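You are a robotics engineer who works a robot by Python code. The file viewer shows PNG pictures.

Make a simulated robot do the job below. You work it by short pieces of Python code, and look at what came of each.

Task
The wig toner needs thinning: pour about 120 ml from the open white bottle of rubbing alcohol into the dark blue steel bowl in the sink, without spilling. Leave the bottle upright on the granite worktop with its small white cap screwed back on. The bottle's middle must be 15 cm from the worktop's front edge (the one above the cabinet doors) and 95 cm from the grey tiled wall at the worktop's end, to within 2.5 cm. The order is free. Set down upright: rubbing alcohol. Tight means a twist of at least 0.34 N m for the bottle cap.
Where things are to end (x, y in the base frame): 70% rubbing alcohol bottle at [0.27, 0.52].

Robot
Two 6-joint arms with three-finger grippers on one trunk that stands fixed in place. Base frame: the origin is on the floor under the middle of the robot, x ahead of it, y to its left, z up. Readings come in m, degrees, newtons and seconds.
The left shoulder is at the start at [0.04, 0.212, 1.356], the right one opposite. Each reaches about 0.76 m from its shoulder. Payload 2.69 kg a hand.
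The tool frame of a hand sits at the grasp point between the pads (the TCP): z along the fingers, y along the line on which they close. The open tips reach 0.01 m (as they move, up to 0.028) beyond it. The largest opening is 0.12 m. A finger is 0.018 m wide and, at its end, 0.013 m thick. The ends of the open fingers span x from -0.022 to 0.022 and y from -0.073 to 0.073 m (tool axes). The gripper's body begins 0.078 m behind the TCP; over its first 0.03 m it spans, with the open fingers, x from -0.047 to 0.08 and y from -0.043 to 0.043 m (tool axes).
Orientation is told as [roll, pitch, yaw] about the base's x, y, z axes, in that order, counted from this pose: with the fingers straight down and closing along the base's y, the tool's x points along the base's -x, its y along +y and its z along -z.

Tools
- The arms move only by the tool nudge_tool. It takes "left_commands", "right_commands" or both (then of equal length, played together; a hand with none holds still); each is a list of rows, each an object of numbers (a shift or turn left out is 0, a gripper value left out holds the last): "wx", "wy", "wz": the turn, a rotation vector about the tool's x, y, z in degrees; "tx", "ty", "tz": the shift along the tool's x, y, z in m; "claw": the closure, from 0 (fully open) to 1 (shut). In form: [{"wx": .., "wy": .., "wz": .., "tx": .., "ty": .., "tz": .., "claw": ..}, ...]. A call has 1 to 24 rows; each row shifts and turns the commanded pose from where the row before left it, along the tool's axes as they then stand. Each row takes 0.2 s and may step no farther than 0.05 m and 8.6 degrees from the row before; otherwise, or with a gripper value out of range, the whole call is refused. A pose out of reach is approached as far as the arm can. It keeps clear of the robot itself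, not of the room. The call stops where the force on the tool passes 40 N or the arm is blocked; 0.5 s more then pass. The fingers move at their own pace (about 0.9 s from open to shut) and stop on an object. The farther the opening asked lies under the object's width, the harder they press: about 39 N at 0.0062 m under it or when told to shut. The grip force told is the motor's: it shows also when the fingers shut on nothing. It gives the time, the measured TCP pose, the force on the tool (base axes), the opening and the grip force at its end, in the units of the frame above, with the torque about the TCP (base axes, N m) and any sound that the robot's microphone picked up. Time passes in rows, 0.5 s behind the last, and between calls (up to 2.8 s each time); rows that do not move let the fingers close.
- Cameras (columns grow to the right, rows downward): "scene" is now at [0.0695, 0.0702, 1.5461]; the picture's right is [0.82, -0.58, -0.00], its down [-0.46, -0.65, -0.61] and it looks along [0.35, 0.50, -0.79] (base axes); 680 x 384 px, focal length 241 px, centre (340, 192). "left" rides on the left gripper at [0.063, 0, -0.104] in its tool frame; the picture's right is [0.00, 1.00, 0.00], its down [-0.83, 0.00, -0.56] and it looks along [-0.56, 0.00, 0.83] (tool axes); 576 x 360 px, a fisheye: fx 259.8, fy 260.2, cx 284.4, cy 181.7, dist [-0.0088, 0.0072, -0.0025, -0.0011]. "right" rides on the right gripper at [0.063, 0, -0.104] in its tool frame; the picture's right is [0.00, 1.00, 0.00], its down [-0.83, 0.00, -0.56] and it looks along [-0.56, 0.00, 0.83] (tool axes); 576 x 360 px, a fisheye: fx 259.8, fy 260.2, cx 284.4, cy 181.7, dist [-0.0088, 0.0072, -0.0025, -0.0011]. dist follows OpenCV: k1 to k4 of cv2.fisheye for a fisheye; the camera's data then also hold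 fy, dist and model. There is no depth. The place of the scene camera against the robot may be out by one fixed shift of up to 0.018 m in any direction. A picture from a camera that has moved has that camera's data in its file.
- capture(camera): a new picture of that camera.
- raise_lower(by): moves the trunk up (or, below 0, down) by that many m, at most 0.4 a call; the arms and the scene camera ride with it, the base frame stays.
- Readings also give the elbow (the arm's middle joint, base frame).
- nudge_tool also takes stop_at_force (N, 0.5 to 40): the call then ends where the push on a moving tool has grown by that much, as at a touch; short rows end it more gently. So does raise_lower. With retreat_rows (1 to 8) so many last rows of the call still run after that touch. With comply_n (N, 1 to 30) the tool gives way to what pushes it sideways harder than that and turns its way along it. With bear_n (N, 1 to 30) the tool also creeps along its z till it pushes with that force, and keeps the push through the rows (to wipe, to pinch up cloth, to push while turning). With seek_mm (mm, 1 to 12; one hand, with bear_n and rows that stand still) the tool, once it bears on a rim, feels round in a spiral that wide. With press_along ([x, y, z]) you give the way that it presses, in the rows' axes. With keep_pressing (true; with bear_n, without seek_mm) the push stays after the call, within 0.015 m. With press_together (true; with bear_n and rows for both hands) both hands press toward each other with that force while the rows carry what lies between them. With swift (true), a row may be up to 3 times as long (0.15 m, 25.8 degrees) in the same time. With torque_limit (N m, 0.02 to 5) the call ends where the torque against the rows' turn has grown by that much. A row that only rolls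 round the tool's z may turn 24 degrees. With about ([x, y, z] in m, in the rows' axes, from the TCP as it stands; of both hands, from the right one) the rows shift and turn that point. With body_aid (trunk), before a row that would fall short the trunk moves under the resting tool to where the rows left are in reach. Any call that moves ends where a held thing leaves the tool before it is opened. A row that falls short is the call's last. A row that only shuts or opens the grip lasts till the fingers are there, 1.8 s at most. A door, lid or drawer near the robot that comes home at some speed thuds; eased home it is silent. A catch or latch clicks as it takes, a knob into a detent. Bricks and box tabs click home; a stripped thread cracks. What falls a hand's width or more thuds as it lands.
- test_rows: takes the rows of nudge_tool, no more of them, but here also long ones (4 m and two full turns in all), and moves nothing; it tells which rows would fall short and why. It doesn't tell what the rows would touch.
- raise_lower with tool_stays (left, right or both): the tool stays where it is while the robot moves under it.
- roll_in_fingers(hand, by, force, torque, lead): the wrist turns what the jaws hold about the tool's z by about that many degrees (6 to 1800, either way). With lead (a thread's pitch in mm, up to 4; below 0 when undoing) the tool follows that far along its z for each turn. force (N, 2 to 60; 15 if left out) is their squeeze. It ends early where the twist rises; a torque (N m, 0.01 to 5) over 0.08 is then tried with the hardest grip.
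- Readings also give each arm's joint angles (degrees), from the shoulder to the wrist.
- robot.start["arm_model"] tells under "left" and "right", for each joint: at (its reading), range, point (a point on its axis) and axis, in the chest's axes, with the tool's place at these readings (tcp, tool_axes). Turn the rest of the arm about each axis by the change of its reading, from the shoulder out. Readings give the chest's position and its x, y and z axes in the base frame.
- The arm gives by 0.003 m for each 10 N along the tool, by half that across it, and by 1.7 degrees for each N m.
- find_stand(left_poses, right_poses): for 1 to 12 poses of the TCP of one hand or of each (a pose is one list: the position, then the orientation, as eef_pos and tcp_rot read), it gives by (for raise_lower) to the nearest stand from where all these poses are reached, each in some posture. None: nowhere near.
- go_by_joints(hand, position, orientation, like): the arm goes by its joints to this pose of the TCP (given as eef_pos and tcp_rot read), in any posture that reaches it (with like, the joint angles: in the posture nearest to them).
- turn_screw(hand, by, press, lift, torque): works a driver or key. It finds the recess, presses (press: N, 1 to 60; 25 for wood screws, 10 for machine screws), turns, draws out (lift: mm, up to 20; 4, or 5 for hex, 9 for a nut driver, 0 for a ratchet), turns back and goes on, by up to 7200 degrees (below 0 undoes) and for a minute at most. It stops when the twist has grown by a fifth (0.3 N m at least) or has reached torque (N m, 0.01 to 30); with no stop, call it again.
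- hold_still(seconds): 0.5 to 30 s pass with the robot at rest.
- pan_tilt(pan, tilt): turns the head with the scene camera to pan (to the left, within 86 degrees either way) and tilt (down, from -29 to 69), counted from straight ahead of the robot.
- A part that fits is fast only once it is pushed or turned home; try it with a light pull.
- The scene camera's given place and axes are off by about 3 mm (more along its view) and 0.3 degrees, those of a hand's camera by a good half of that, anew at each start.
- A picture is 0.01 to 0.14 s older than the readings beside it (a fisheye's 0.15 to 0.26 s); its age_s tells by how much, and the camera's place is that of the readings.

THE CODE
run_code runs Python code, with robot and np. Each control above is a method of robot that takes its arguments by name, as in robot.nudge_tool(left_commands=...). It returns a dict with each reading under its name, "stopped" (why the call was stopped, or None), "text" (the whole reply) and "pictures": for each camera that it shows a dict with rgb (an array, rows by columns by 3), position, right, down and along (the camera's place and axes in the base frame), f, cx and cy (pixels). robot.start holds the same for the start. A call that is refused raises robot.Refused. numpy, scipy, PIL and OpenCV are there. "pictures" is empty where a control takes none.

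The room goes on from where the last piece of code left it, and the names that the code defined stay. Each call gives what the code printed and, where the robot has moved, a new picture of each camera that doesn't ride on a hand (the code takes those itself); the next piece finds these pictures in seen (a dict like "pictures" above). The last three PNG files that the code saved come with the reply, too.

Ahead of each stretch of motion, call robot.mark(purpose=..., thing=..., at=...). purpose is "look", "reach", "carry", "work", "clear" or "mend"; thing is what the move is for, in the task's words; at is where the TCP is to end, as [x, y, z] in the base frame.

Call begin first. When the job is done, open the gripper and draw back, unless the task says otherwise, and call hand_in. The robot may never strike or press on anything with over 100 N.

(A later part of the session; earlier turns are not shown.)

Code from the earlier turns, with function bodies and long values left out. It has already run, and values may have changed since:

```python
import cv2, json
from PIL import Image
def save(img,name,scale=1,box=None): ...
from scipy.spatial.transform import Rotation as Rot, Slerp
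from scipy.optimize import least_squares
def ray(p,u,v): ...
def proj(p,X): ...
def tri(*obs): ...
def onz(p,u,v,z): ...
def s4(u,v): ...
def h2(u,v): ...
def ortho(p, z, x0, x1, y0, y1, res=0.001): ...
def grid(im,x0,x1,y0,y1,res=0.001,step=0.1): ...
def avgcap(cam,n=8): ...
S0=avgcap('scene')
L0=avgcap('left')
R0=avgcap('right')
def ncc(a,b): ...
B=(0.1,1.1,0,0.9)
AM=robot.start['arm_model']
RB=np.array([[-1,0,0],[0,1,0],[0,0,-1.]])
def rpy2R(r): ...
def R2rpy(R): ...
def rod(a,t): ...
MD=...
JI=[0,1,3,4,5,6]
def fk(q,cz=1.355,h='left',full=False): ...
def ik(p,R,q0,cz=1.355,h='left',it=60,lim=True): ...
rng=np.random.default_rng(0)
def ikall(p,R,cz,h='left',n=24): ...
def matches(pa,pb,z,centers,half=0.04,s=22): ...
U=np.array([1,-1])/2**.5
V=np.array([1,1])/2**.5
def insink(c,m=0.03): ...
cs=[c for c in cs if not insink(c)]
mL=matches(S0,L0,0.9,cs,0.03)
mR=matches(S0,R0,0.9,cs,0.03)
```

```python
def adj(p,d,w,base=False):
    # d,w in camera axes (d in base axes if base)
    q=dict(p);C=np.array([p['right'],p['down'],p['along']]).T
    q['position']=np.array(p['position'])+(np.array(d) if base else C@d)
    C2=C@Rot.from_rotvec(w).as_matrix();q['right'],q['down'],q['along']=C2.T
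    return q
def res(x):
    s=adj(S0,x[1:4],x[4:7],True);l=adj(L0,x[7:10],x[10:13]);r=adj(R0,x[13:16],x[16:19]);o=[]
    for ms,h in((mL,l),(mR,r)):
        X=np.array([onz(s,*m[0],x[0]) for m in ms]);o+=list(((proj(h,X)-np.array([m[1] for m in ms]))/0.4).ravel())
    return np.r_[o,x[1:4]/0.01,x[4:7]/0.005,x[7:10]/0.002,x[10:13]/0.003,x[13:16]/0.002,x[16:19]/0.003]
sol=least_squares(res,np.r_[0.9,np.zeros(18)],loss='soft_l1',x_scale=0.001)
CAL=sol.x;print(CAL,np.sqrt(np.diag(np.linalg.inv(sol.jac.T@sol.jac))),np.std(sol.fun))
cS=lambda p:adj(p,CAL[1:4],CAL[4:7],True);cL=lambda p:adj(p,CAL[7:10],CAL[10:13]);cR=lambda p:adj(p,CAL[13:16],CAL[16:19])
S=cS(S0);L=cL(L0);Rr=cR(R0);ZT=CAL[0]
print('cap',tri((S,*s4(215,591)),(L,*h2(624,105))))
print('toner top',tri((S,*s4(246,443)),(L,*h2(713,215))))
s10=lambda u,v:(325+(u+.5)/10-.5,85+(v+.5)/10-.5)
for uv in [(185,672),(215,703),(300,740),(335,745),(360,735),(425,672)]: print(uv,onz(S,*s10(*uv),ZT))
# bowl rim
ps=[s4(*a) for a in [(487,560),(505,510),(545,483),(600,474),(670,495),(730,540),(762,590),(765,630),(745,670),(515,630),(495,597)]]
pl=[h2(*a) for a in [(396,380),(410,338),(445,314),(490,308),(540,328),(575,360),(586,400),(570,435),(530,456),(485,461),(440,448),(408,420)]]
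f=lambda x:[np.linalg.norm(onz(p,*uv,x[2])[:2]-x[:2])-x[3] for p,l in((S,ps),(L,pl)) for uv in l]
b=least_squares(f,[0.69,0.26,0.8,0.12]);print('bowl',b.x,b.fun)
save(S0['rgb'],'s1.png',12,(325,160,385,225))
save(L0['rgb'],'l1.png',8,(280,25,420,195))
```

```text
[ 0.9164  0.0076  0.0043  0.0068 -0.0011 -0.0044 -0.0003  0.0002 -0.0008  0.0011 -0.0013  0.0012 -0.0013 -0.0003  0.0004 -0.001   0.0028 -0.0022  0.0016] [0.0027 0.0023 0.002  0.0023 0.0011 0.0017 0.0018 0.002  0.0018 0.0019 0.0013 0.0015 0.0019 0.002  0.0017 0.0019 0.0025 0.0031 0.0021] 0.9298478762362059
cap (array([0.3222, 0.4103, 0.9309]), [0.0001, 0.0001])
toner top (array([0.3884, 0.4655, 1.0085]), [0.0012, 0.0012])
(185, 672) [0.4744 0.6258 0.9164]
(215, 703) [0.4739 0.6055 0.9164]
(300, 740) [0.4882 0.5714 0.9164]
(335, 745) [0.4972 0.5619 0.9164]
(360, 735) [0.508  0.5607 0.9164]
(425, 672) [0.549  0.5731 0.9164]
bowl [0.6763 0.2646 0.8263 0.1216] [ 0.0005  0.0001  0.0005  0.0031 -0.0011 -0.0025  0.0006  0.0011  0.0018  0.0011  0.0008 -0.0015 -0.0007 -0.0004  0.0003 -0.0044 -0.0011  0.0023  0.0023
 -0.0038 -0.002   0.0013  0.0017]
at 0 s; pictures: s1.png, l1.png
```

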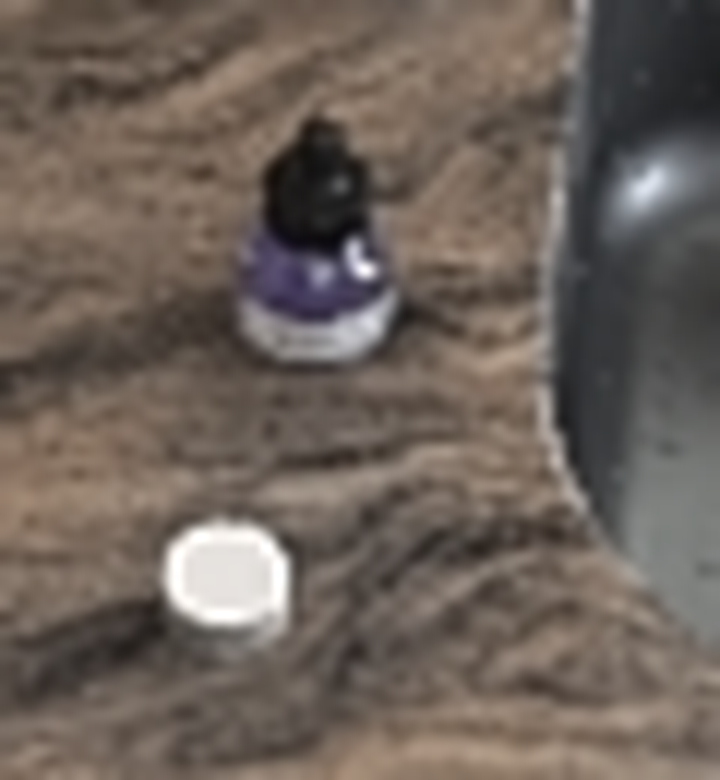

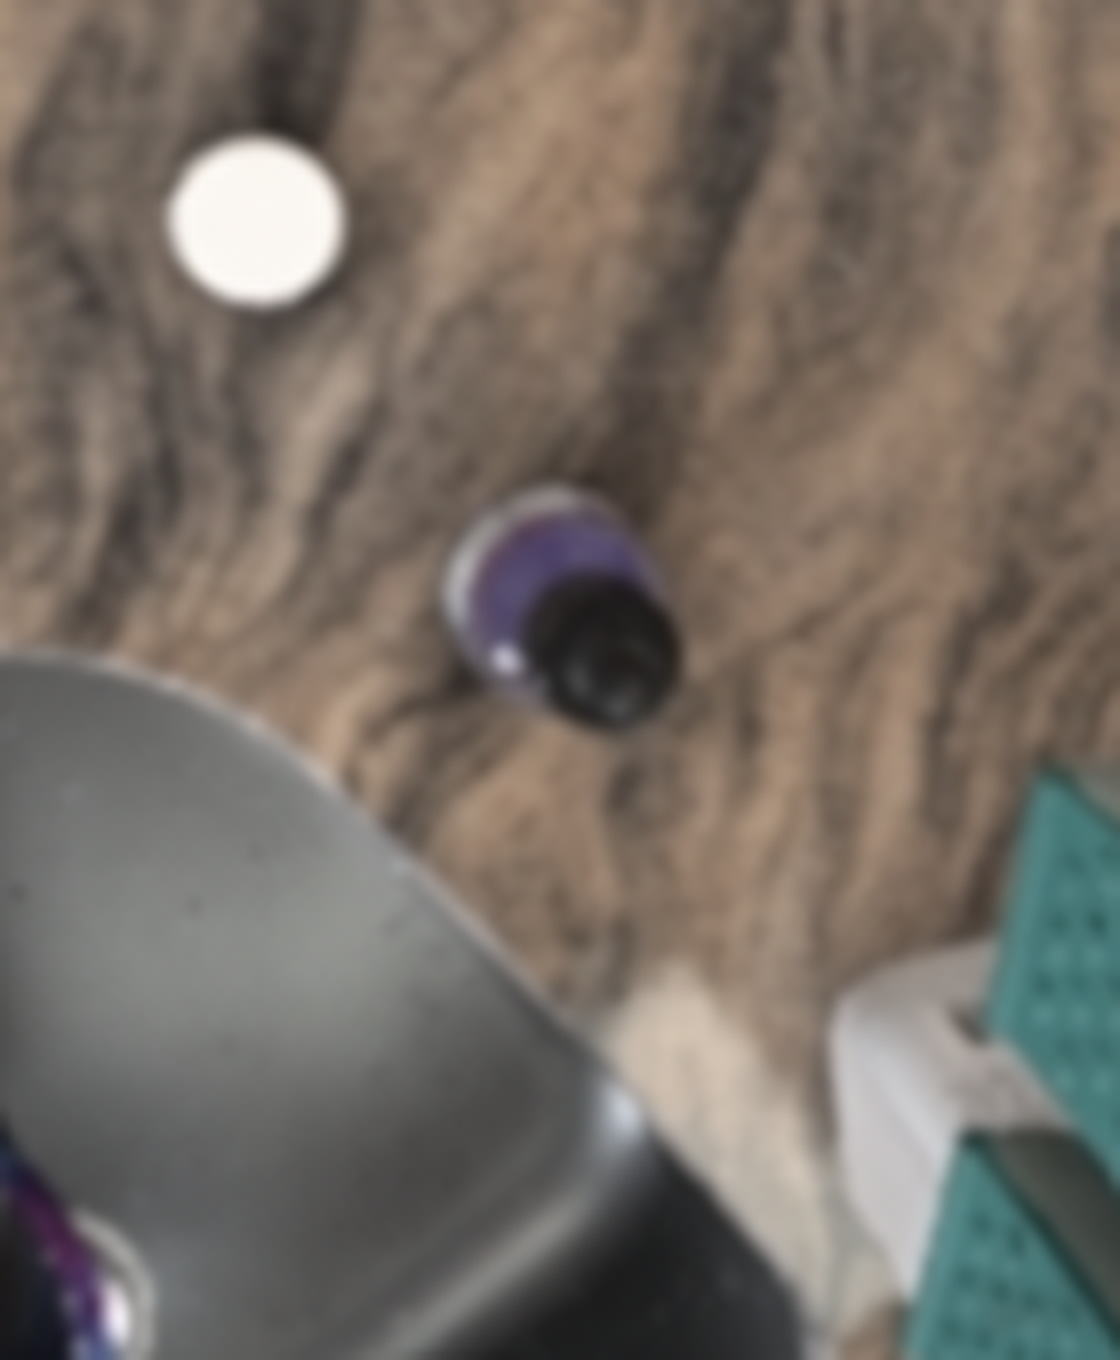

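```python
def Rz(a): return Rot.from_euler('z',a,degrees=True).as_matrix()
def ori(yaw,down,roll=0): return rpy2R([0,-(90-down),yaw])@Rz(roll)
o,d=ray(S,*s10(345,157));t=np.dot(np.array([0.515,0.603])-o[:2],d[:2])/np.dot(d[:2],d[:2]);print('mouth',o+t*d)
print('faucet spout',tri((S,*s4(672,318)),(L,*h2(562,560))))
def show(name,p,R,cz,h='left'):
    for q in ikall(p,R,cz,h): print('  ',name,cz,q.round(0),'elbow',fk(q,cz,h,True)[2][3].round(2))
for cz in (1.355,1.28,1.2,1.12):
    print('---',cz)
    show('grasp25',[0.515,0.603,1.0],ori(20,25),cz)
    show('cap',[0.322,0.41,0.94],ori(0,90),cz)
    show('screw',[0.27,0.52,1.125],ori(0,90),cz)
    show('place25 y60',[0.27,0.52,1.0],ori(60,25),cz)
    show('place25 y30',[0.27,0.52,1.0],ori(30,25),cz)
    Rp=Rot.from_euler('x',75,degrees=True).as_matrix()@ori(0,25)
    show('pour',[0.67,0.38,0.92],Rp,cz)
    show('pour-20',[0.70,0.37,0.92],Rz(-20)@Rp,cz)
    show('pour+20',[0.62,0.38,0.92],Rz(20)@Rp,cz)
```

```text
mouth [0.5167 0.6016 1.129 ]
faucet spout (array([0.743 , 0.3596, 1.0294]), [0.0012, 0.0012])
--- 1.355
   grasp25 1.355 [ 18.  44.   0.  51.  67. -15. -27.] elbow [0.13 0.41 1.16]
   grasp25 1.355 [  18.   44.    0.   51. -113.   15.  153.] elbow [0.13 0.41 1.16]
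   cap 1.355 [  4.  43.   0.  97.  43. -99.   5.] elbow [0.08 0.41 1.14]
   place25 y60 1.355 [-32.  42.   0. 119. -32. -76.  94.] elbow [-0.05  0.41  1.16]
   place25 y60 1.355 [-32.  42.   0. 119. 148.  76. -86.] elbow [-0.05  0.41  1.16]
   place25 y30 1.355 [-61.  70.   0. 114. -49. -55. 131.] elbow [-0.04  0.49  1.28]
   place25 y30 1.355 [-61.  70.   0. 114. 131.  55. -49.] elbow [-0.04  0.49  1.28]
--- 1.28
   grasp25 1.28 [ 12.  53.   0.  69.  44. -25.   8.] elbow [0.1  0.45 1.11]
   grasp25 1.28 [  12.   53.    0.   69. -136.   25. -172.] elbow [0.1  0.45 1.11]
   cap 1.28 [   7.   52.    0.  107.   55. -107.   14.] elbow [0.09 0.44 1.1 ]
   cap 1.28 [   7.   52.    0.  107. -125.  107. -166.] elbow [0.09 0.44 1.1 ]
   cap 1.28 [-53. 128.   0. 107. 105. -29.  28.] elbow [0.2  0.44 1.37]
   place25 y60 1.28 [-39.  65.   0. 134. -17. -93. 107.] elbow [-0.02  0.48  1.17]
   place25 y60 1.28 [-39.  65.   0. 134. 163.  93. -73.] elbow [-0.02  0.48  1.17]
--- 1.2
   grasp25 1.2 [ 12.  63.   0.  80.  43. -34.  20.] elbow [0.1  0.47 1.08]
   grasp25 1.2 [  12.   63.    0.   80. -137.   34. -160.] elbow [0.1  0.47 1.08]
   grasp25 1.2 [-53. 117.   0.  80. -37. -23. 169.] elbow [0.16 0.47 1.26]
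   grasp25 1.2 [-53. 117.   0.  80. 143.  23. -11.] elbow [0.16 0.47 1.26]
   cap 1.2 [-32. 121.   0. 112. 105. -49.  25.] elbow [0.14 0.46 1.31]
   cap 1.2 [ -32.  121.    0.  112.  -75.   49. -155.] elbow [0.14 0.46 1.31]
   screw 1.2 [  22.   99.    0.   92.  100. -112.    2.] elbow [0.05 0.5  1.25]
   pour 1.2 [ 37.   9.   0.  49. -72. -18.   5.] elbow [0.24 0.26 0.99]
   pour-20 1.2 [ 47.  16.   0.  28. 137. -13. 156.] elbow [0.26 0.29 1.03]
   pour-20 1.2 [ 47.  16.   0.  28. -43.  13. -24.] elbow [0.26 0.29 1.03]
   pour+20 1.2 [ 33.   2.   0.  57. -79. -44.   7.] elbow [0.22 0.22 0.97]
--- 1.12
   grasp25 1.12 [ 19.  70.   0.  85.  49. -44.  20.] elbow [0.1  0.49 1.03]
   grasp25 1.12 [  19.   70.    0.   85. -131.   44. -160.] elbow [0.1  0.49 1.03]
   grasp25 1.12 [-30. 110.   0.  85.  14. -13. 106.] elbow [0.11 0.49 1.19]
   cap 1.12 [-16. 121.   0. 112. 113. -64.  21.] elbow [0.11 0.46 1.26]
   cap 1.12 [ -16.  121.    0.  112.  -67.   64. -159.] elbow [0.11 0.46 1.26]
   screw 1.12 [   8.  122.    0.   80.  120. -103.   -9.] elbow [0.05 0.46 1.28]
   screw 1.12 [  8. 122.   0.  80. -60. 103. 171.] elbow [0.05 0.46 1.28]
   pour 1.12 [ 37.  11.   0.  69. -35. -30. -34.] elbow [0.23 0.27 0.91]
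   pour 1.12 [ 37.  11.   0.  69. 145.  30. 146.] elbow [0.23 0.27 0.91]
   pour-20 1.12 [ 42.  18.   0.  56.  35. -17. -97.] elbow [0.25 0.3  0.93]
   pour-20 1.12 [  42.   18.    0.   56. -145.   17.   83.] elbow [0.25 0.3  0.93]
   pour+20 1.12 [ 34.   2.   0.  74. -62. -50. -17.] elbow [0.23 0.22 0.89]
   pour+20 1.12 [ 34.   2.   0.  74. 118.  50. 163.] elbow [0.23 0.22 0.89]
at 0 s; pictures: none, as the robot has not moved
```

```python
p0,T0,pts0,ax0=fk(np.zeros(7),0,'left',True);print(p0,T0,pts0,ax0,sep='\n')
T0=np.round(T0)
ex,ey,ez=np.eye(3)
def ika(p,R,cz,mg=0):
    w=np.array(p)-0.2204*R[:,2]-np.array([0.04,0.2124,cz+0.0006]);D2=w@w
    l1=np.hypot(.0277,.2932);l2=np.hypot(.0276,.2389);c=(D2-l1*l1-l2*l2)/(2*l1*l2)
    if abs(c)>1: return []
    e=np.arccos(c)+np.arctan2(.0277,.2932)+np.arctan2(.0276,.2389)
    a=.0277+.2389*np.sin(e)-.0276*np.cos(e);b=.2932+.2389*np.cos(e)+.0276*np.sin(e)
    if abs(w[1])>b: return []
    out=[];rg=MD['left']['rg']
    for j2 in (np.arcsin(w[1]/b),np.pi-np.arcsin(w[1]/b)):
        j1=np.arctan2(w[2],w[0])-np.arctan2(-b*np.cos(j2),a);j1=(j1+np.pi*0.7)%(2*np.pi)-np.pi*0.7
        M=(rod(-ey,j1)@rod(ex,j2)@rod(-ey,e)).T@R@T0.T
        for s in(1,-1):
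            be=s*np.arccos(np.clip(M[2,2],-1,1));al=np.arctan2(s*M[1,2],s*M[0,2]);ga=np.arctan2(s*M[2,1],-s*M[2,0])
            q=np.degrees([j1,j2,0,e,al*np.sign(ax0[4][2]),be*np.sign(ax0[5][1]),ga*np.sign(ax0[6][2])])
            if np.all((q>=rg[:,0]+mg)[JI]) and np.all((q<=rg[:,1]-mg)[JI]): out.append(q)
    return out
print(ika(robot.start['left_eef_pos'],rpy2R([0,0,0]),1.355))
for cz in np.arange(1.37,0.99,-0.04):
    print(round(cz,2),'screw',[q.round(0) for q in ika([0.27,0.52,1.135],ori(0,90),cz) if q[5]<0],'cap',[q.round(0) for q in ika([0.322,0.41,0.94],ori(0,90),cz) if q[5]<0])
for th in(20,35,45):
  for cz in (1.33,1.28,1.24,1.2,1.16,1.12,1.08):
    up=[y for y in range(-120,150,10) if any(q[1]>98 for q in ika([0.27,0.52,1.01],ori(y,th),cz,2))]
    dn=[y for y in range(-120,150,10) if any(q[1]<82 for q in ika([0.27,0.52,1.01],ori(y,th),cz,2))]
    g=[int(q[1]) for q in ika([0.515,0.603,1.01],ori(20,th),cz,2)]
    pg=[int(q[1]) for q in ika(np.array([0.515,0.603,1.01])-0.08*ori(20,th)[:,2],ori(20,th),cz,2)]
    print(th,cz,'grasp',set(g),set(pg),'place up',up,'dn',dn)
```

```text
[ 0.04    0.2127 -0.7518]
[[-1.     -0.      0.    ]
 [-0.      1.      0.0002]
 [-0.      0.0002 -1.    ]]
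[[ 0.04    0.1477  0.0006]
 [ 0.04    0.2124  0.0006]
 [ 0.04    0.2124 -0.0874]
 [ 0.0678  0.2125 -0.2925]
 [ 0.04    0.2126 -0.3689]
 [ 0.04    0.2126 -0.5314]
 [ 0.04    0.2126 -0.5864]]
[[ 0.     -1.     -0.0001]
 [ 1.     -0.      0.0002]
 [ 0.      0.      0.    ]
 [-0.     -1.     -0.0002]
 [-0.0001 -0.0002  1.    ]
 [-0.     -1.     -0.0001]
 [-0.     -0.0002  1.    ]]
[array([-17.0442, 140.9897,   0.    , 107.7728, 135.7592, -59.6097,  12.8702]), array([ -17.0442,  140.9897,    0.    ,  107.7728,  -44.2408,   59.6097, -167.1298])]
1.37 screw [] cap [array([  4.,  41.,   0.,  95.,  41., -97.,   3.])]
1.33 screw [] cap [array([   5.,   46.,    0.,  101.,   47., -102.,    8.])]
1.29 screw [] cap [array([   7.,   51.,    0.,  106.,   53., -106.,   13.]), array([-56., 129.,   0., 106., 105., -27.,  28.])]
1.25 screw [] cap [array([  10.,   55.,    0.,  109.,   60., -110.,   17.]), array([-45., 125.,   0., 109., 104., -37.,  27.])]
1.21 screw [array([  22.,   99.,    0.,   92.,  100., -112.,    2.])] cap [array([  15.,   59.,    0.,  112.,   66., -115.,   20.]), array([-35., 121.,   0., 112., 105., -47.,  26.])]
1.17 screw [array([  13.,  113.,    0.,   87.,  112., -104.,   -3.])] cap [array([-25., 120.,   0., 113., 107., -55.,  24.])]
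1.13 screw [array([   8.,  122.,    0.,   80.,  120., -103.,   -9.])] cap [array([-18., 120.,   0., 112., 112., -62.,  22.])]
1.09 screw [array([   3.,  129.,    0.,   71.,  127., -105.,  -15.])] cap [array([-12., 123.,   0., 111., 117., -68.,  19.])]
1.05 screw [array([  -2.,  135.,    0.,   59.,  132., -109.,  -22.])] cap [array([ -8., 127.,   0., 108., 123., -72.,  15.])]
1.01 screw [] cap [array([ -5., 132.,   0., 103., 130., -76.,  10.])]
20 1.33 grasp {46} {63} place up [] dn [-40, -30, 40, 50, 60, 70, 80, 90, 100]
20 1.28 grasp {53} {93, 86} place up [] dn [-50, 60, 70, 80, 90]
20 1.24 grasp {58} set() place up [70] dn [-60, 70]
20 1.2 grasp {116, 63} set() place up [80, 90] dn []
20 1.16 grasp {69, 110} set() place up [80, 90, 100] dn []
20 1.12 grasp {72, 107} set() place up [90, 100] dn []
20 1.08 grasp {73, 106} set() place up [90, 100] dn []
35 1.33 grasp {48} {108, 71} place up [] dn [-60, -50, 60, 70, 80, 90]
35 1.28 grasp {54} set() place up [70, 80, 90, 100, 110] dn [-70, 70]
35 1.24 grasp {121, 58} set() place up [-70, 80, 90, 100, 110, 120] dn [-70]
35 1.2 grasp {61, 118} set() place up [80, 90, 100, 110, 120, 130, 140] dn []
35 1.16 grasp {117, 62} set() place up [-80, 90, 100, 110, 120, 130, 140] dn []
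35 1.12 grasp {116, 63} set() place up [90, 100, 110, 120, 130, 140] dn []
35 1.08 grasp {61, 118} set() place up [90, 100, 110, 120, 130, 140] dn []
45 1.33 grasp {47} {113, 66} place up [70, 80, 90] dn [-80, -70, -60, 70, 80]
45 1.28 grasp {51} {73, 106} place up [80, 90, 100, 110, 120, 130, 140] dn [-80, 80]
45 1.24 grasp {125, 54} {76, 103} place up [-80, 90, 100, 110, 120, 130, 140] dn [-80]
45 1.2 grasp {56, 123} {76, 103} place up [-90, -80, 90, 100, 110, 120, 130, 140] dn [-80]
45 1.16 grasp {56, 123} {72, 107} place up [-90, 90, 100, 110, 120, 130, 140] dn []
45 1.12 grasp {124, 55} {112, 67} place up [-80, 90, 100, 110, 120, 130, 140] dn []
45 1.08 grasp {53, 126} {61, 118} place up [90, 100, 110, 120, 130, 140] dn []
at 0 s; pictures: none, as the robot has not moved
```

```python
r=robot.capture(camera='scene');print(r['text']);print(list(r))
print([robot.capture(camera='scene').get('left_ft_force') for _ in range(4)])
BC=np.array([0.515,0.603]);BOWL=np.array([0.676,0.265,0.826])
def dn(p,R,cz): 
    s=[q for q in ika(p,R,cz) if q[1]<90 and q[5]<0]
    return s[0] if s else None
def pourpose(tilt,lip,yaw=20,th=25,dirn=-70,Ltop=0.118,rn=0.012):
    d=np.array([np.cos(np.radians(dirn)),np.sin(np.radians(dirn)),0]);Q=rod(np.cross(ez,d),np.radians(tilt))
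    return np.array(lip)-Q@(Ltop*ez+rn*d),Q@ori(yaw,th)
for th in(25,30):
 for cz in(1.355,1.30,1.26):
  print('--',th,cz)
  def sh(n,p,R):
    q=dn(p,R,cz)
    print('  ',n,np.round(p,3),None if q is None else (q.round(0),fk(q,cz,full=True)[2][[3,5]].round(2).ravel()))
  a=np.array([np.cos(.35),np.sin(.35),0]);G=np.r_[BC,1.01]
  sh('pre',G-0.10*a+0.03*ez,ori(20,th));sh('g',G,ori(20,th))
  sh('mid',[0.56,0.5,1.05],ori(20,th));sh('mid',[0.59,0.44,1.05],ori(20,th))
  for t,lip in((30,[0.64,0.33,1.08]),(50,[0.655,0.31,1.0]),(70,[0.66,0.30,0.94]),(90,[0.66,0.30,0.91])): sh('pour%d'%t,*pourpose(t,lip,th=th))
  for y in(60,75):
    sh('place',[0.27,0.52,1.04],ori(y,th));sh('ret',np.array([0.27,0.52,1.01])-0.08*Rz(y)[:,0],ori(y,th))
```

```text
taken
['stopped', 'text', 'taken', 'pictures']
[None, None, None, None]
-- 25 1.355
   pre [0.421 0.569 1.04 ] (array([-24.,  67.,   0.,  92., -15., -20.,  90.]), array([0.02, 0.48, 1.24, 0.23, 0.5 , 1.13]))
   g [0.515 0.603 1.01 ] (array([ 16.,  45.,   0.,  54.,  60., -16., -19.]), array([0.13, 0.42, 1.16, 0.33, 0.53, 1.1 ]))
   mid [0.56 0.5  1.05] (array([ 17.,  36.,   0.,  77.,  14., -34.,  23.]), array([0.14, 0.39, 1.14, 0.37, 0.43, 1.14]))
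   mid [0.59 0.44 1.05] (array([ 22.,  26.,   0.,  78.,   2., -39.,  23.]), array([0.17, 0.34, 1.12, 0.4 , 0.37, 1.14]))
   pour30 [0.616 0.395 0.984] (array([ 31.,   9.,   0.,  52., -51., -30.,  33.]), array([0.21, 0.26, 1.12, 0.44, 0.28, 1.06]))
   pour50 [0.621 0.402 0.933] None
   pour70 [0.621 0.408 0.911] None
   pour90 [0.62  0.411 0.922] None
   place [0.27 0.52 1.04] (array([-35.,  52.,   0., 127., -25., -85.,  98.]), array([-0.04,  0.44,  1.19,  0.17,  0.35,  1.13]))
   ret [0.23  0.451 1.01 ] (array([-38.,  24.,   0., 131., -45., -77.,  84.]), array([-0.1 ,  0.33,  1.13,  0.13,  0.28,  1.1 ]))
   place [0.27 0.52 1.04] (array([-20.,  38.,   0., 123., -30., -97.,  86.]), array([-0.01,  0.39,  1.13,  0.22,  0.33,  1.13]))
   ret [0.249 0.443 1.01 ] (array([-22.,  12.,   0., 125., -53., -88.,  76.]), array([-0.04,  0.27,  1.08,  0.2 ,  0.25,  1.1 ]))
-- 25 1.3
   pre [0.421 0.569 1.04 ] None
   g [0.515 0.603 1.01 ] (array([ 13.,  52.,   0.,  67.,  45., -23.,   6.]), array([0.11, 0.44, 1.13, 0.33, 0.53, 1.1 ]))
   mid [0.56 0.5  1.05] (array([ 19.,  41.,   0.,  86.,  17., -44.,  24.]), array([0.14, 0.4 , 1.1 , 0.37, 0.43, 1.14]))
   mid [0.59 0.44 1.05] (array([ 24.,  29.,   0.,  87.,   6., -50.,  23.]), array([0.17, 0.35, 1.08, 0.4 , 0.37, 1.14]))
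   pour30 [0.616 0.395 0.984] (array([ 29.,  10.,   0.,  68., -36., -41.,  16.]), array([0.2 , 0.26, 1.06, 0.44, 0.28, 1.06]))
   pour50 [0.621 0.402 0.933] (array([ 37.,   6.,   0.,  38., -80., -33.,  42.]), array([0.24, 0.24, 1.08, 0.46, 0.27, 0.99]))
   pour70 [0.621 0.408 0.911] None
   pour90 [0.62  0.411 0.922] None
   place [0.27 0.52 1.04] (array([-45.,  79.,   0., 137., -10., -98., 120.]), array([0.02, 0.5 , 1.24, 0.17, 0.35, 1.13]))
   ret [0.23  0.451 1.01 ] (array([-38.,  33.,   0., 143., -39., -91.,  81.]), array([-0.09,  0.37,  1.09,  0.13,  0.28,  1.1 ]))
   place [0.27 0.52 1.04] (array([ -19.,   49.,    0.,  132.,  -21., -109.,   87.]), array([0.  , 0.43, 1.11, 0.22, 0.33, 1.13]))
   ret [0.249 0.443 1.01 ] (array([-19.,  15.,   0., 136., -50., -98.,  66.]), array([-0.03,  0.29,  1.02,  0.2 ,  0.25,  1.1 ]))
-- 25 1.26
   pre [0.421 0.569 1.04 ] None
   g [0.515 0.603 1.01 ] (array([ 12.,  57.,   0.,  74.,  42., -28.,  14.]), array([0.1 , 0.46, 1.11, 0.33, 0.53, 1.1 ]))
   mid [0.56 0.5  1.05] (array([ 21.,  44.,   0.,  91.,  20., -51.,  25.]), array([0.14, 0.41, 1.07, 0.37, 0.43, 1.14]))
   mid [0.59 0.44 1.05] (array([ 27.,  30.,   0.,  91.,   8., -57.,  22.]), array([0.18, 0.36, 1.05, 0.4 , 0.37, 1.14]))
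   pour30 [0.616 0.395 0.984] (array([ 30.,  11.,   0.,  76., -30., -48.,   8.]), array([0.21, 0.27, 1.03, 0.44, 0.28, 1.06]))
   pour50 [0.621 0.402 0.933] (array([ 33.,   7.,   0.,  54., -61., -37.,  20.]), array([0.22, 0.25, 1.03, 0.46, 0.27, 0.99]))
   pour70 [0.621 0.408 0.911] (array([  41.,    5.,    0.,   26., -100.,  -40.,   43.]), array([0.25, 0.24, 1.06, 0.46, 0.26, 0.94]))
   pour90 [0.62  0.411 0.922] None
   place [0.27 0.52 1.04] None
   ret [0.23  0.451 1.01 ] None
   place [0.27 0.52 1.04] None
   ret [0.249 0.443 1.01 ] (array([ -15.,   18.,    0.,  143.,  -49., -107.,   58.]), array([-0.  ,  0.31,  0.98,  0.2 ,  0.25,  1.1 ]))
-- 30 1.355
   pre [0.421 0.569 1.04 ] (array([-24.,  70.,   0.,  93.,   3., -21.,  76.]), array([0.02, 0.49, 1.25, 0.24, 0.5 , 1.15]))
   g [0.515 0.603 1.01 ] (array([ 18.,  46.,   0.,  55.,  54., -23., -12.]), array([0.13, 0.42, 1.17, 0.34, 0.54, 1.12]))
   mid [0.56 0.5  1.05] (array([ 20.,  37.,   0.,  77.,  18., -41.,  19.]), array([0.15, 0.39, 1.14, 0.38, 0.43, 1.16]))
   mid [0.59 0.44 1.05] (array([ 25.,  26.,   0.,  78.,   7., -46.,  20.]), array([0.17, 0.34, 1.13, 0.41, 0.37, 1.16]))
   pour30 [0.616 0.395 0.984] (array([ 33.,   8.,   0.,  52., -45., -36.,  27.]), array([0.22, 0.25, 1.13, 0.46, 0.28, 1.08]))
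   pour50 [0.621 0.402 0.933] None
   pour70 [0.621 0.408 0.911] None
   pour90 [0.62  0.411 0.922] None
   place [0.27 0.52 1.04] (array([-37.,  60.,   0., 129., -15., -87., 103.]), array([-0.03,  0.47,  1.22,  0.17,  0.35,  1.15]))
   ret [0.23  0.451 1.01 ] (array([-38.,  30.,   0., 134., -36., -82.,  83.]), array([-0.09,  0.36,  1.14,  0.13,  0.29,  1.12]))
   place [0.27 0.52 1.04] (array([ -20.,   43.,    0.,  125.,  -20., -100.,   89.]), array([-0.01,  0.41,  1.15,  0.22,  0.34,  1.15]))
   ret [0.249 0.443 1.01 ] (array([-21.,  16.,   0., 128., -45., -93.,  74.]), array([-0.04,  0.29,  1.08,  0.2 ,  0.26,  1.12]))
-- 30 1.3
   pre [0.421 0.569 1.04 ] None
   g [0.515 0.603 1.01 ] (array([ 15.,  52.,   0.,  67.,  46., -31.,   4.]), array([0.11, 0.44, 1.13, 0.34, 0.54, 1.12]))
   mid [0.56 0.5  1.05] (array([ 22.,  41.,   0.,  85.,  21., -51.,  21.]), array([0.15, 0.4 , 1.11, 0.38, 0.43, 1.16]))
   mid [0.59 0.44 1.05] (array([ 27.,  29.,   0.,  86.,   9., -57.,  20.]), array([0.18, 0.35, 1.09, 0.41, 0.37, 1.16]))
   pour30 [0.616 0.395 0.984] (array([ 32.,   9.,   0.,  67., -34., -47.,  13.]), array([0.22, 0.26, 1.07, 0.46, 0.28, 1.08]))
   pour50 [0.621 0.402 0.933] (array([ 40.,   5.,   0.,  34., -75., -38.,  37.]), array([0.25, 0.24, 1.09, 0.47, 0.26, 1.  ]))
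   pour70 [0.621 0.408 0.911] None
   pour90 [0.62  0.411 0.922] None
   place [0.27 0.52 1.04] None
   ret [0.23  0.451 1.01 ] None
   place [0.27 0.52 1.04] (array([ -19.,   56.,    0.,  134.,   -8., -111.,   94.]), array([0.01, 0.46, 1.14, 0.22, 0.34, 1.15]))
   ret [0.249 0.443 1.01 ] (array([ -17.,   20.,    0.,  139.,  -42., -105.,   66.]), array([-0.02,  0.31,  1.03,  0.2 ,  0.26,  1.12]))
-- 30 1.26
   pre [0.421 0.569 1.04 ] None
   g [0.515 0.603 1.01 ] (array([ 15.,  57.,   0.,  73.,  46., -36.,  10.]), array([0.11, 0.46, 1.11, 0.34, 0.54, 1.12]))
   mid [0.56 0.5  1.05] (array([ 25.,  43.,   0.,  89.,  23., -58.,  21.]), array([0.16, 0.41, 1.08, 0.38, 0.43, 1.16]))
   mid [0.59 0.44 1.05] (array([ 31.,  30.,   0.,  90.,  11., -64.,  19.]), array([0.19, 0.36, 1.06, 0.41, 0.37, 1.16]))
   pour30 [0.616 0.395 0.984] (array([ 33.,  10.,   0.,  74., -29., -54.,   7.]), array([0.22, 0.26, 1.03, 0.46, 0.28, 1.08]))
   pour50 [0.621 0.402 0.933] (array([ 36.,   6.,   0.,  52., -60., -43.,  18.]), array([0.23, 0.24, 1.04, 0.47, 0.26, 1.  ]))
   pour70 [0.621 0.408 0.911] None
   pour90 [0.62  0.411 0.922] None
   place [0.27 0.52 1.04] None
   ret [0.23  0.451 1.01 ] None
   place [0.27 0.52 1.04] None
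   ret [0.249 0.443 1.01 ] None
at 0 s; pictures: none, as the robot has not moved
```

```python
TH=26
def hand_pts(w=0.12):
    P=[]
    for y in(-1,1):
        for x in(-.022,.022):
            P+= [[x,y*(w/2+.013),0.012],[x,y*w/2,0.012],[x,y*(w/2+.025),-0.03],[x,y*w/2,-0.03]]
    for x in(-.047,0,.05,.09):
        for y in(-.045,0,.045):
            for z in(-.078,-.11,-.14): P.append([x,y,z])
    return np.array(P)
def clr(p,R,c,rad,top,w=0.12):
    X=hand_pts(w)@R.T+p;dr=np.linalg.norm(X[:,:2]-c,axis=1)-rad;dz=X[:,2]-top
    return np.min(np.where((dr>0)&(dz>0),np.hypot(dr,dz),np.maximum(dr,dz)))
TON=np.array([0.388,0.4655])
qs=np.array(robot.start['left_joint angles'])
PRE=np.r_[BC,1.01]-0.12*Rz(22)[:,0]+0.02*ez;RPRE=ori(22,TH)
q1=dn(PRE,RPRE,1.355);print(PRE,q1)
for s in np.linspace(0,1,13):
    p,R,pts,_=fk(qs+(q1-qs)*s,1.355,full=True);print(round(s,2),p,R[:,2].round(2),pts[3].round(2),round(clr(p,R,BC,0.046,1.13),3),round(clr(p,R,TON,0.022,1.01),3),(hand_pts()@R.T+p)[:,2].min().round(3))
```

```text
[0.4037 0.558  1.03  ] [-28.8393  67.2675   0.      96.3277 -19.886  -25.5451  96.9041]
0.0 [0.3481 0.368  1.2406] [-0.  0. -1.] [0.13 0.4  1.56] 0.198 0.219 1.229
0.08 [0.366  0.4071 1.2225] [ 0.09  0.08 -0.99] [0.13 0.42 1.54] 0.158 0.204 1.203
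0.17 [0.3831 0.443  1.205 ] [ 0.18  0.14 -0.97] [0.13 0.44 1.52] 0.124 0.182 1.18
0.25 [0.3986 0.4754 1.1883] [ 0.28  0.2  -0.94] [0.12 0.46 1.49] 0.097 0.153 1.159
0.33 [0.4119 0.5039 1.1722] [ 0.37  0.26 -0.89] [0.11 0.47 1.47] 0.074 0.131 1.139
0.42 [0.4223 0.5281 1.1564] [ 0.46  0.3  -0.84] [0.1  0.49 1.44] 0.056 0.114 1.122
0.5 [0.4294 0.5478 1.1407] [ 0.53  0.33 -0.78] [0.09 0.5  1.41] 0.044 0.102 1.106
0.58 [0.4331 0.5626 1.1248] [ 0.6   0.36 -0.71] [0.08 0.5  1.38] 0.04 0.094 1.091
0.67 [0.4334 0.5723 1.1082] [ 0.67  0.37 -0.65] [0.07 0.51 1.35] 0.039 0.081 1.075
0.75 [0.4304 0.5768 1.0908] [ 0.72  0.38 -0.58] [0.06 0.5  1.32] 0.036 0.059 1.06
0.83 [0.4243 0.576  1.0721] [ 0.76  0.37 -0.53] [0.04 0.5  1.3 ] 0.041 0.042 1.034
0.92 [0.4153 0.5697 1.0519] [ 0.8   0.36 -0.48] [0.03 0.49 1.27] 0.052 0.035 1.009
1.0 [0.4038 0.5583 1.0301] [ 0.83  0.34 -0.44] [0.01 0.48 1.24] 0.07 0.013 0.983
at 0 s; pictures: none, as the robot has not moved
```

```python
ST={k:v for k,v in robot.start.items() if k not in('pictures','arm_model','text')}
def upd(r,pr=True):
    for k,v in r.items():
        if k not in('pictures',): ST[k]=v
    if pr: print('\n'.join(l for l in r['text'].split('\n') if not l.startswith(('right','chest axes','head','trunk'))))
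    return r
def cur(): return np.array(ST['left_eef_pos']),rpy2R(ST['left_tcp_rot'])
def czn(): return ST['chest position'][2]
def torows(poses,start=None):
    p,R=start or cur();rows=[]
    for ps in poses:
        t=R.T@(ps[0]-p);w=Rot.from_matrix(R.T@ps[1]).as_rotvec(degrees=True)
        row=dict(tx=float(t[0]),ty=float(t[1]),tz=float(t[2]),wx=float(w[0]),wy=float(w[1]),wz=float(w[2]))
        if len(ps)>2 and ps[2] is not None: row['claw']=float(ps[2])
        rows.append(row);p,R=ps[0],ps[1]
    return rows
from scipy.interpolate import CubicSpline,PchipInterpolator
def path(way,n,ease=True,ts=None):
    P=np.array([w[0] for w in way],float);Rs=Rot.from_matrix([w[1] for w in way])
    if ts is None:
        d=np.maximum(np.linalg.norm(np.diff(P,axis=0),axis=1)/0.05,(Rs[:-1].inv()*Rs[1:]).magnitude()/np.radians(10))+1e-6
        ts=np.r_[0,np.cumsum(d)]
    ts=np.array(ts,float)/ts[-1];f=PchipInterpolator(ts,P);sl=Slerp(ts,Rs)
    s=np.arange(1,n+1)/n
    if ease: s=0.35*s+0.65*(0.5-0.5*np.cos(np.pi*s))
    s=np.clip(s,0,1)
    return [(f(x),sl(x).as_matrix()) for x in s]
def mx(rows): return round(max(np.linalg.norm([r['tx'],r['ty'],r['tz']]) for r in rows),4),round(max(np.linalg.norm([r['wx'],r['wy'],r['wz']]) for r in rows),1)
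for back,up,yw in((0.105,0.04,22),(0.11,0.045,22),(0.10,0.035,22)):
    PRE=np.r_[BC,1.01]-back*Rz(20)[:,0]+up*ez;RPRE=ori(yw,TH)
    q1=dn(PRE,RPRE,1.355);print(PRE,q1)
    if q1 is None: continue
    c=[(clr(*fk(qs+(q1-qs)*s),BC,0.046,1.13),clr(*fk(qs+(q1-qs)*s),TON,0.012,1.01)) for s in np.linspace(0,1,25)];print(np.min(c,0))
```

```text
[0.4163 0.5671 1.05  ] [-27.9705  71.4335   0.      95.9517 -14.9734 -25.3702  96.147 ]
[0.0311 0.0371]
[0.4116 0.5654 1.055 ] [-32.4987  75.7014   0.      97.9048 -20.1295 -27.4716 106.0436]
[0.0319 0.04  ]
[0.421  0.5688 1.045 ] [-24.3007  68.0363   0.      93.9507 -10.4719 -23.8359  87.8037]
[0.0288 0.0353]
at 0 s; pictures: none, as the robot has not moved
```

```python
PRE=np.array([0.414,0.566,1.048]);RPRE=ori(22,TH);q1=dn(PRE,RPRE,1.355)
robot.mark(purpose='reach',thing='bottle of rubbing alcohol',at=[0.515,0.603,1.01])
upd(robot.go_by_joints(hand='left',position=PRE.tolist(),orientation=R2rpy(RPRE).tolist(),like=q1.tolist()))
S1=avgcap('scene');L1=avgcap('left')
save(S1['rgb'],'s1.png',10,(325,85,395,170));save(L1['rgb'],'l1.png',2)
```

```text
time: 2.8
left_eef_pos: [0.4133, 0.5674, 1.0482]
left_tcp_rot: [-0.3, -64.2, 22.5]
left_ft_force: [0.3, -0.3, 0.2]
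left_torque: [0.04, -0.01, -0.01]
left_width: 0.12
left_finger_force: 0.0
left_joint angles: [-28.7, 71.3, 0.0, 96.2, -16.8, -25.8, 98.1]
left_elbow: [0.0182, 0.4909, 1.2598]
chest position: [0.0002, 0.0015, 1.3546]
at 3 s; pictures: scene, s1.png, l1.png
```

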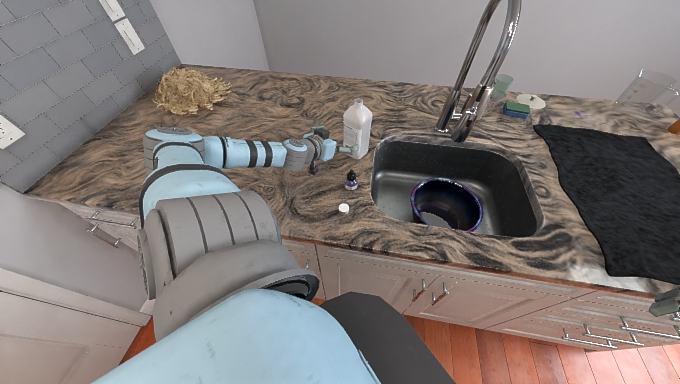

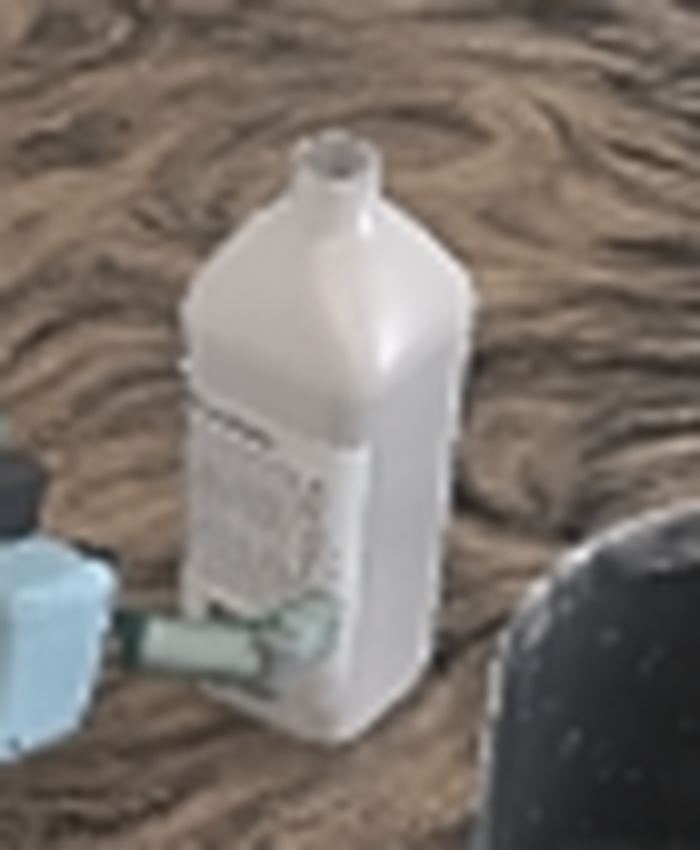

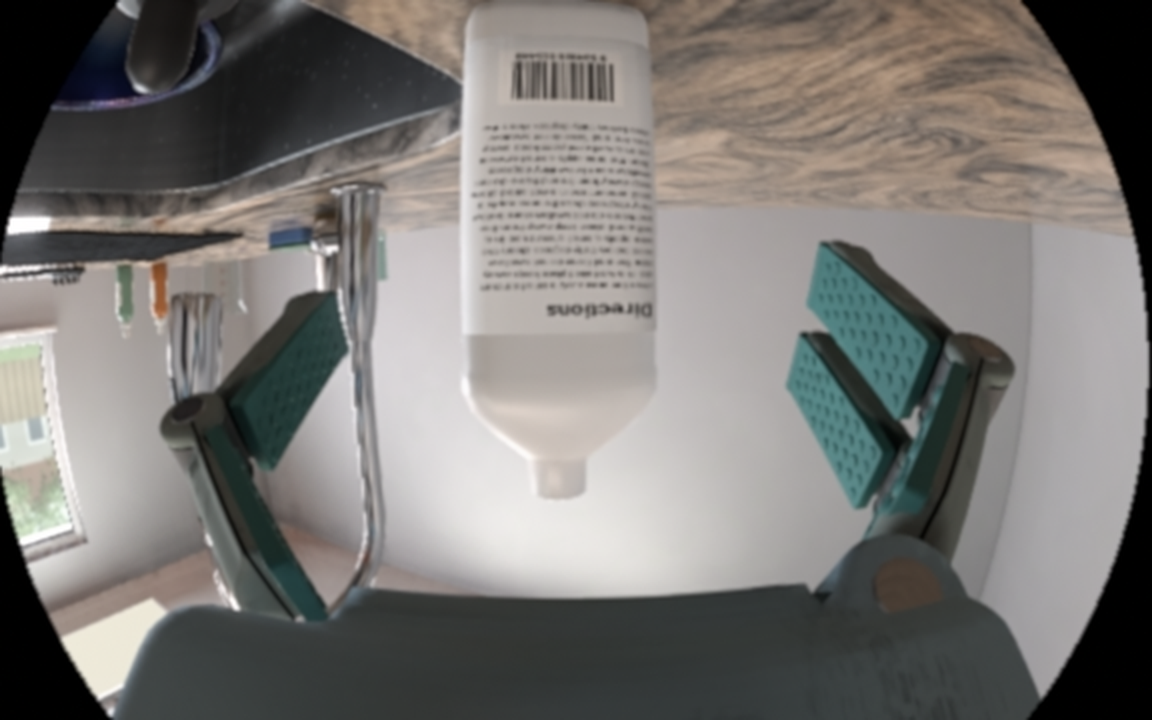

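```python
Sb=cS(S1);Lb=cL(L1)
print('mouth',tri((Sb,*s10(338,158)),(Lb,*h2(558,492))))
a=tri((Sb,*s10(368,452)),(Lb,*h2(464,334)));b=tri((Sb,*s10(274,445)),(Lb,*h2(546,311)));c=tri((Sb,*s10(190,402)),(Lb,*h2(652,311)))
print(a,b,c,sep='\n')
for u,v in [((208,598),(613,101)),((292,640),(512,99)),((250,638),(562,80))]: print('bar',tri((S,*s10(*u)),(Lb,*h2(*v))))
print('spout',tri((Sb,*s4(672,312)),(Lb,*h2(196,295))))
print('toner tip',tri((Sb,*s4(246,441)),(Lb,*h2(152,90)),(L,*h2(713,215))))
def bottle_pts(c,yaw,w,d,H=0.215,z0=None,R=np.eye(3)):
    z0=ZT if z0 is None else z0;out=[]
    for z,ww,dd,rc in((0.005,w,d,0.012),(0.128,w,d,0.012),(0.153,w,d,0.012),(H-0.02,.027,.027,.0135),(H,.027,.027,.0135)):
        t=np.radians(np.arange(5,365,10));x=np.sign(np.cos(t))*(dd/2-rc)+rc*np.cos(t);y=np.sign(np.sin(t))*(ww/2-rc)+rc*np.sin(t)
        out.append(np.c_[x,y,np.full_like(x,z)]@(R@Rz(yaw)).T+np.r_[c,z0])
    return out
def overlay(p,curves,name,scale,box=None,col=(255,0,0)):
    box=box or (0,0,p['rgb'].shape[1],p['rgb'].shape[0])
    im=cv2.resize(p['rgb'][box[1]:box[3],box[0]:box[2]],None,fx=scale,fy=scale,interpolation=cv2.INTER_CUBIC)
    for cv in curves:
        uv=(proj(p,cv)-box[:2]+.5)*scale-.5
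        cv2.polylines(im,[np.round(uv*16).astype(np.int32)],True,col,1,cv2.LINE_AA,4)
    Image.fromarray(im).save(name)
M=tri((Sb,*s10(338,158)),(Lb,*h2(558,492)))[0]
cv=bottle_pts(M[:2],20,0.07,0.07,M[2]-ZT)
overlay(Sb,cv,'s1.png',10,(325,85,395,170));overlay(Lb,cv,'l1.png',4,(200,0,360,270))
```

```text
mouth (array([0.5149, 0.6019, 1.1285]), [0.0006, 0.0006])
(array([0.4979, 0.5574, 1.0522]), [0.0002, 0.0002])
(array([0.4816, 0.5853, 1.044 ]), [0.0009, 0.0009])
(array([0.4726, 0.6229, 1.0432]), [0.0008, 0.0008])
bar (array([0.4735, 0.6094, 0.964 ]), [0.0014, 0.0014])
bar (array([0.4839, 0.573 , 0.9649]), [0.0017, 0.0017])
bar (array([0.4783, 0.5904, 0.9564]), [0.0012, 0.0012])
spout (array([0.7534, 0.3664, 1.0277]), [0.0005, 0.0005])
toner tip (array([0.3955, 0.4742, 0.995 ]), [0.0027, 0.0031, 0.0053])
at 3 s; pictures: s1.png, l1.png
```

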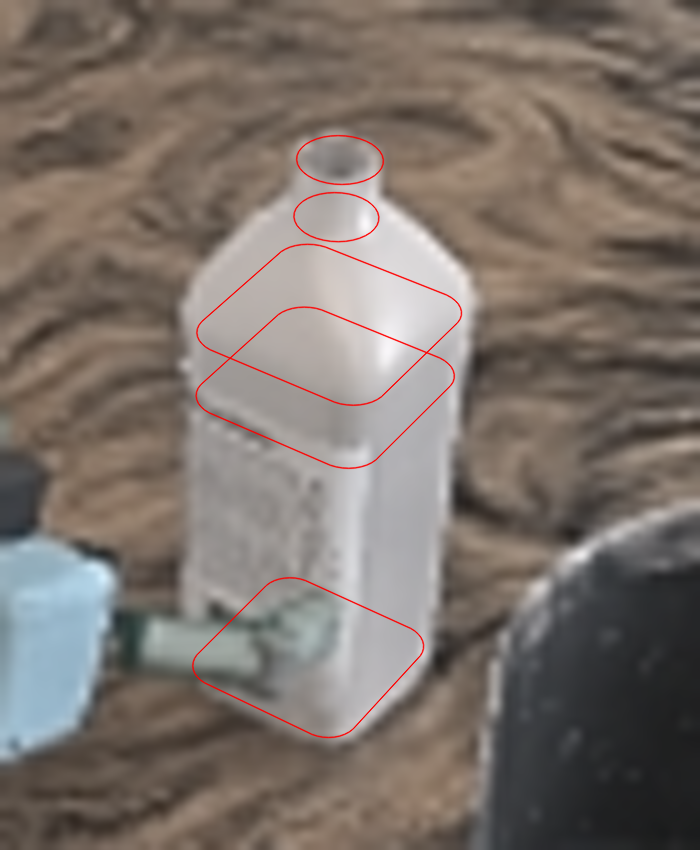

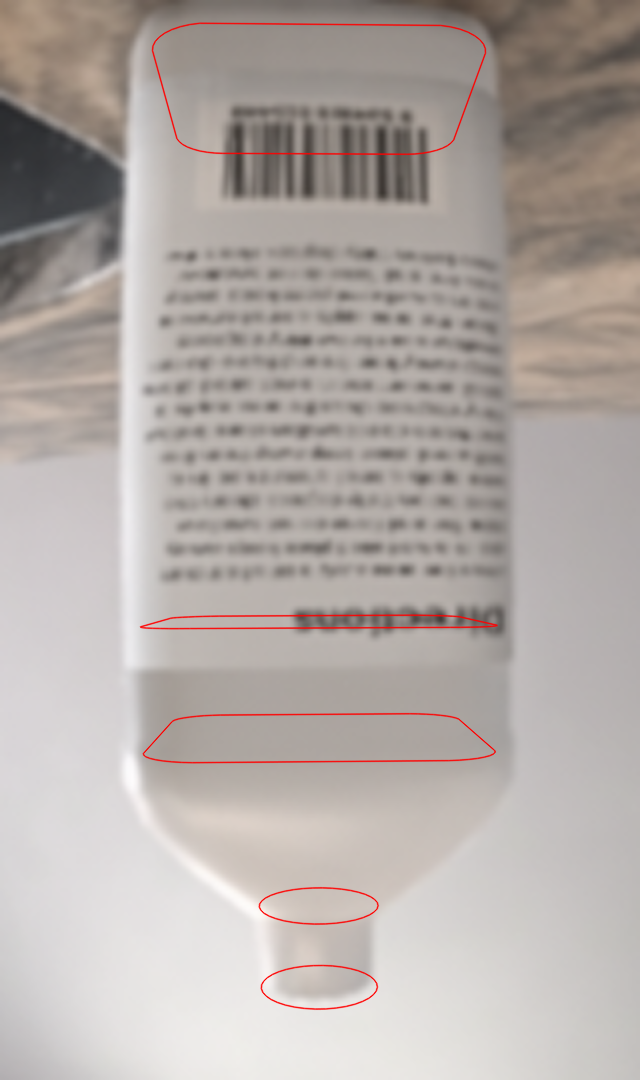

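```python
BC=np.array([0.515,0.602]);YG=18
G=np.r_[BC,1.008]-0.003*Rz(YG)[:,0];RG=ori(YG,TH)
p,R=cur()
ps=path([(p,R),(G-0.05*Rz(YG)[:,0]+0.024*ez,ori(19,TH)),(G,RG)],6)
print([round(clr(*x,TON,0.02,1.01),3) for x in ps])
rows=torows(ps)+[dict(),dict(claw=0.44)]
print(mx(rows[:6]),robot.test_rows(left_commands=rows)['text'])
```

```text
[np.float64(0.033), np.float64(0.026), np.float64(0.024), np.float64(0.025), np.float64(0.027), np.float64(0.026)]
(np.float64(0.0247), np.float64(1.4)) every row is in reach
at 3 s; pictures: scene
```

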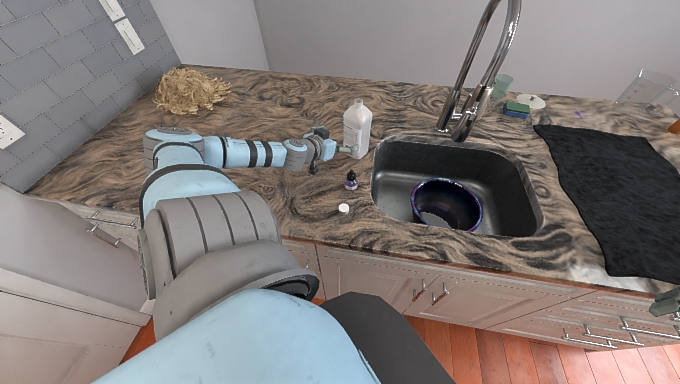

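```python
robot.mark(purpose='reach',thing='bottle of rubbing alcohol',at=G.tolist())
upd(robot.nudge_tool(left_commands=rows))
S2=avgcap('scene');L2=avgcap('left')
save(S2['rgb'],'s1.png',8,(300,85,395,200));save(L2['rgb'],'l1.png',2)
```

```text
time: 5.3
left_eef_pos: [0.5132, 0.597, 1.009]
left_tcp_rot: [0.3, -63.7, 17.6]
left_ft_force: [-0.8, 0.7, 2.7]
left_mean force: [0.2, 0.55, 0.21]
left_torque: [-0.17, -0.08, 0.0]
left_width: 0.0789
left_finger_force: 39.5
left_joint angles: [15.7, 45.8, 0.0, 54.7, 65.1, -17.9, -23.0]
left_elbow: [0.1219, 0.4229, 1.1646]
left joints allow a turn about the tool's z of: [150.0, -190.0]
chest position: [0.0001, 0.0019, 1.3546]
at 5 s; pictures: scene, s1.png, l1.png
```

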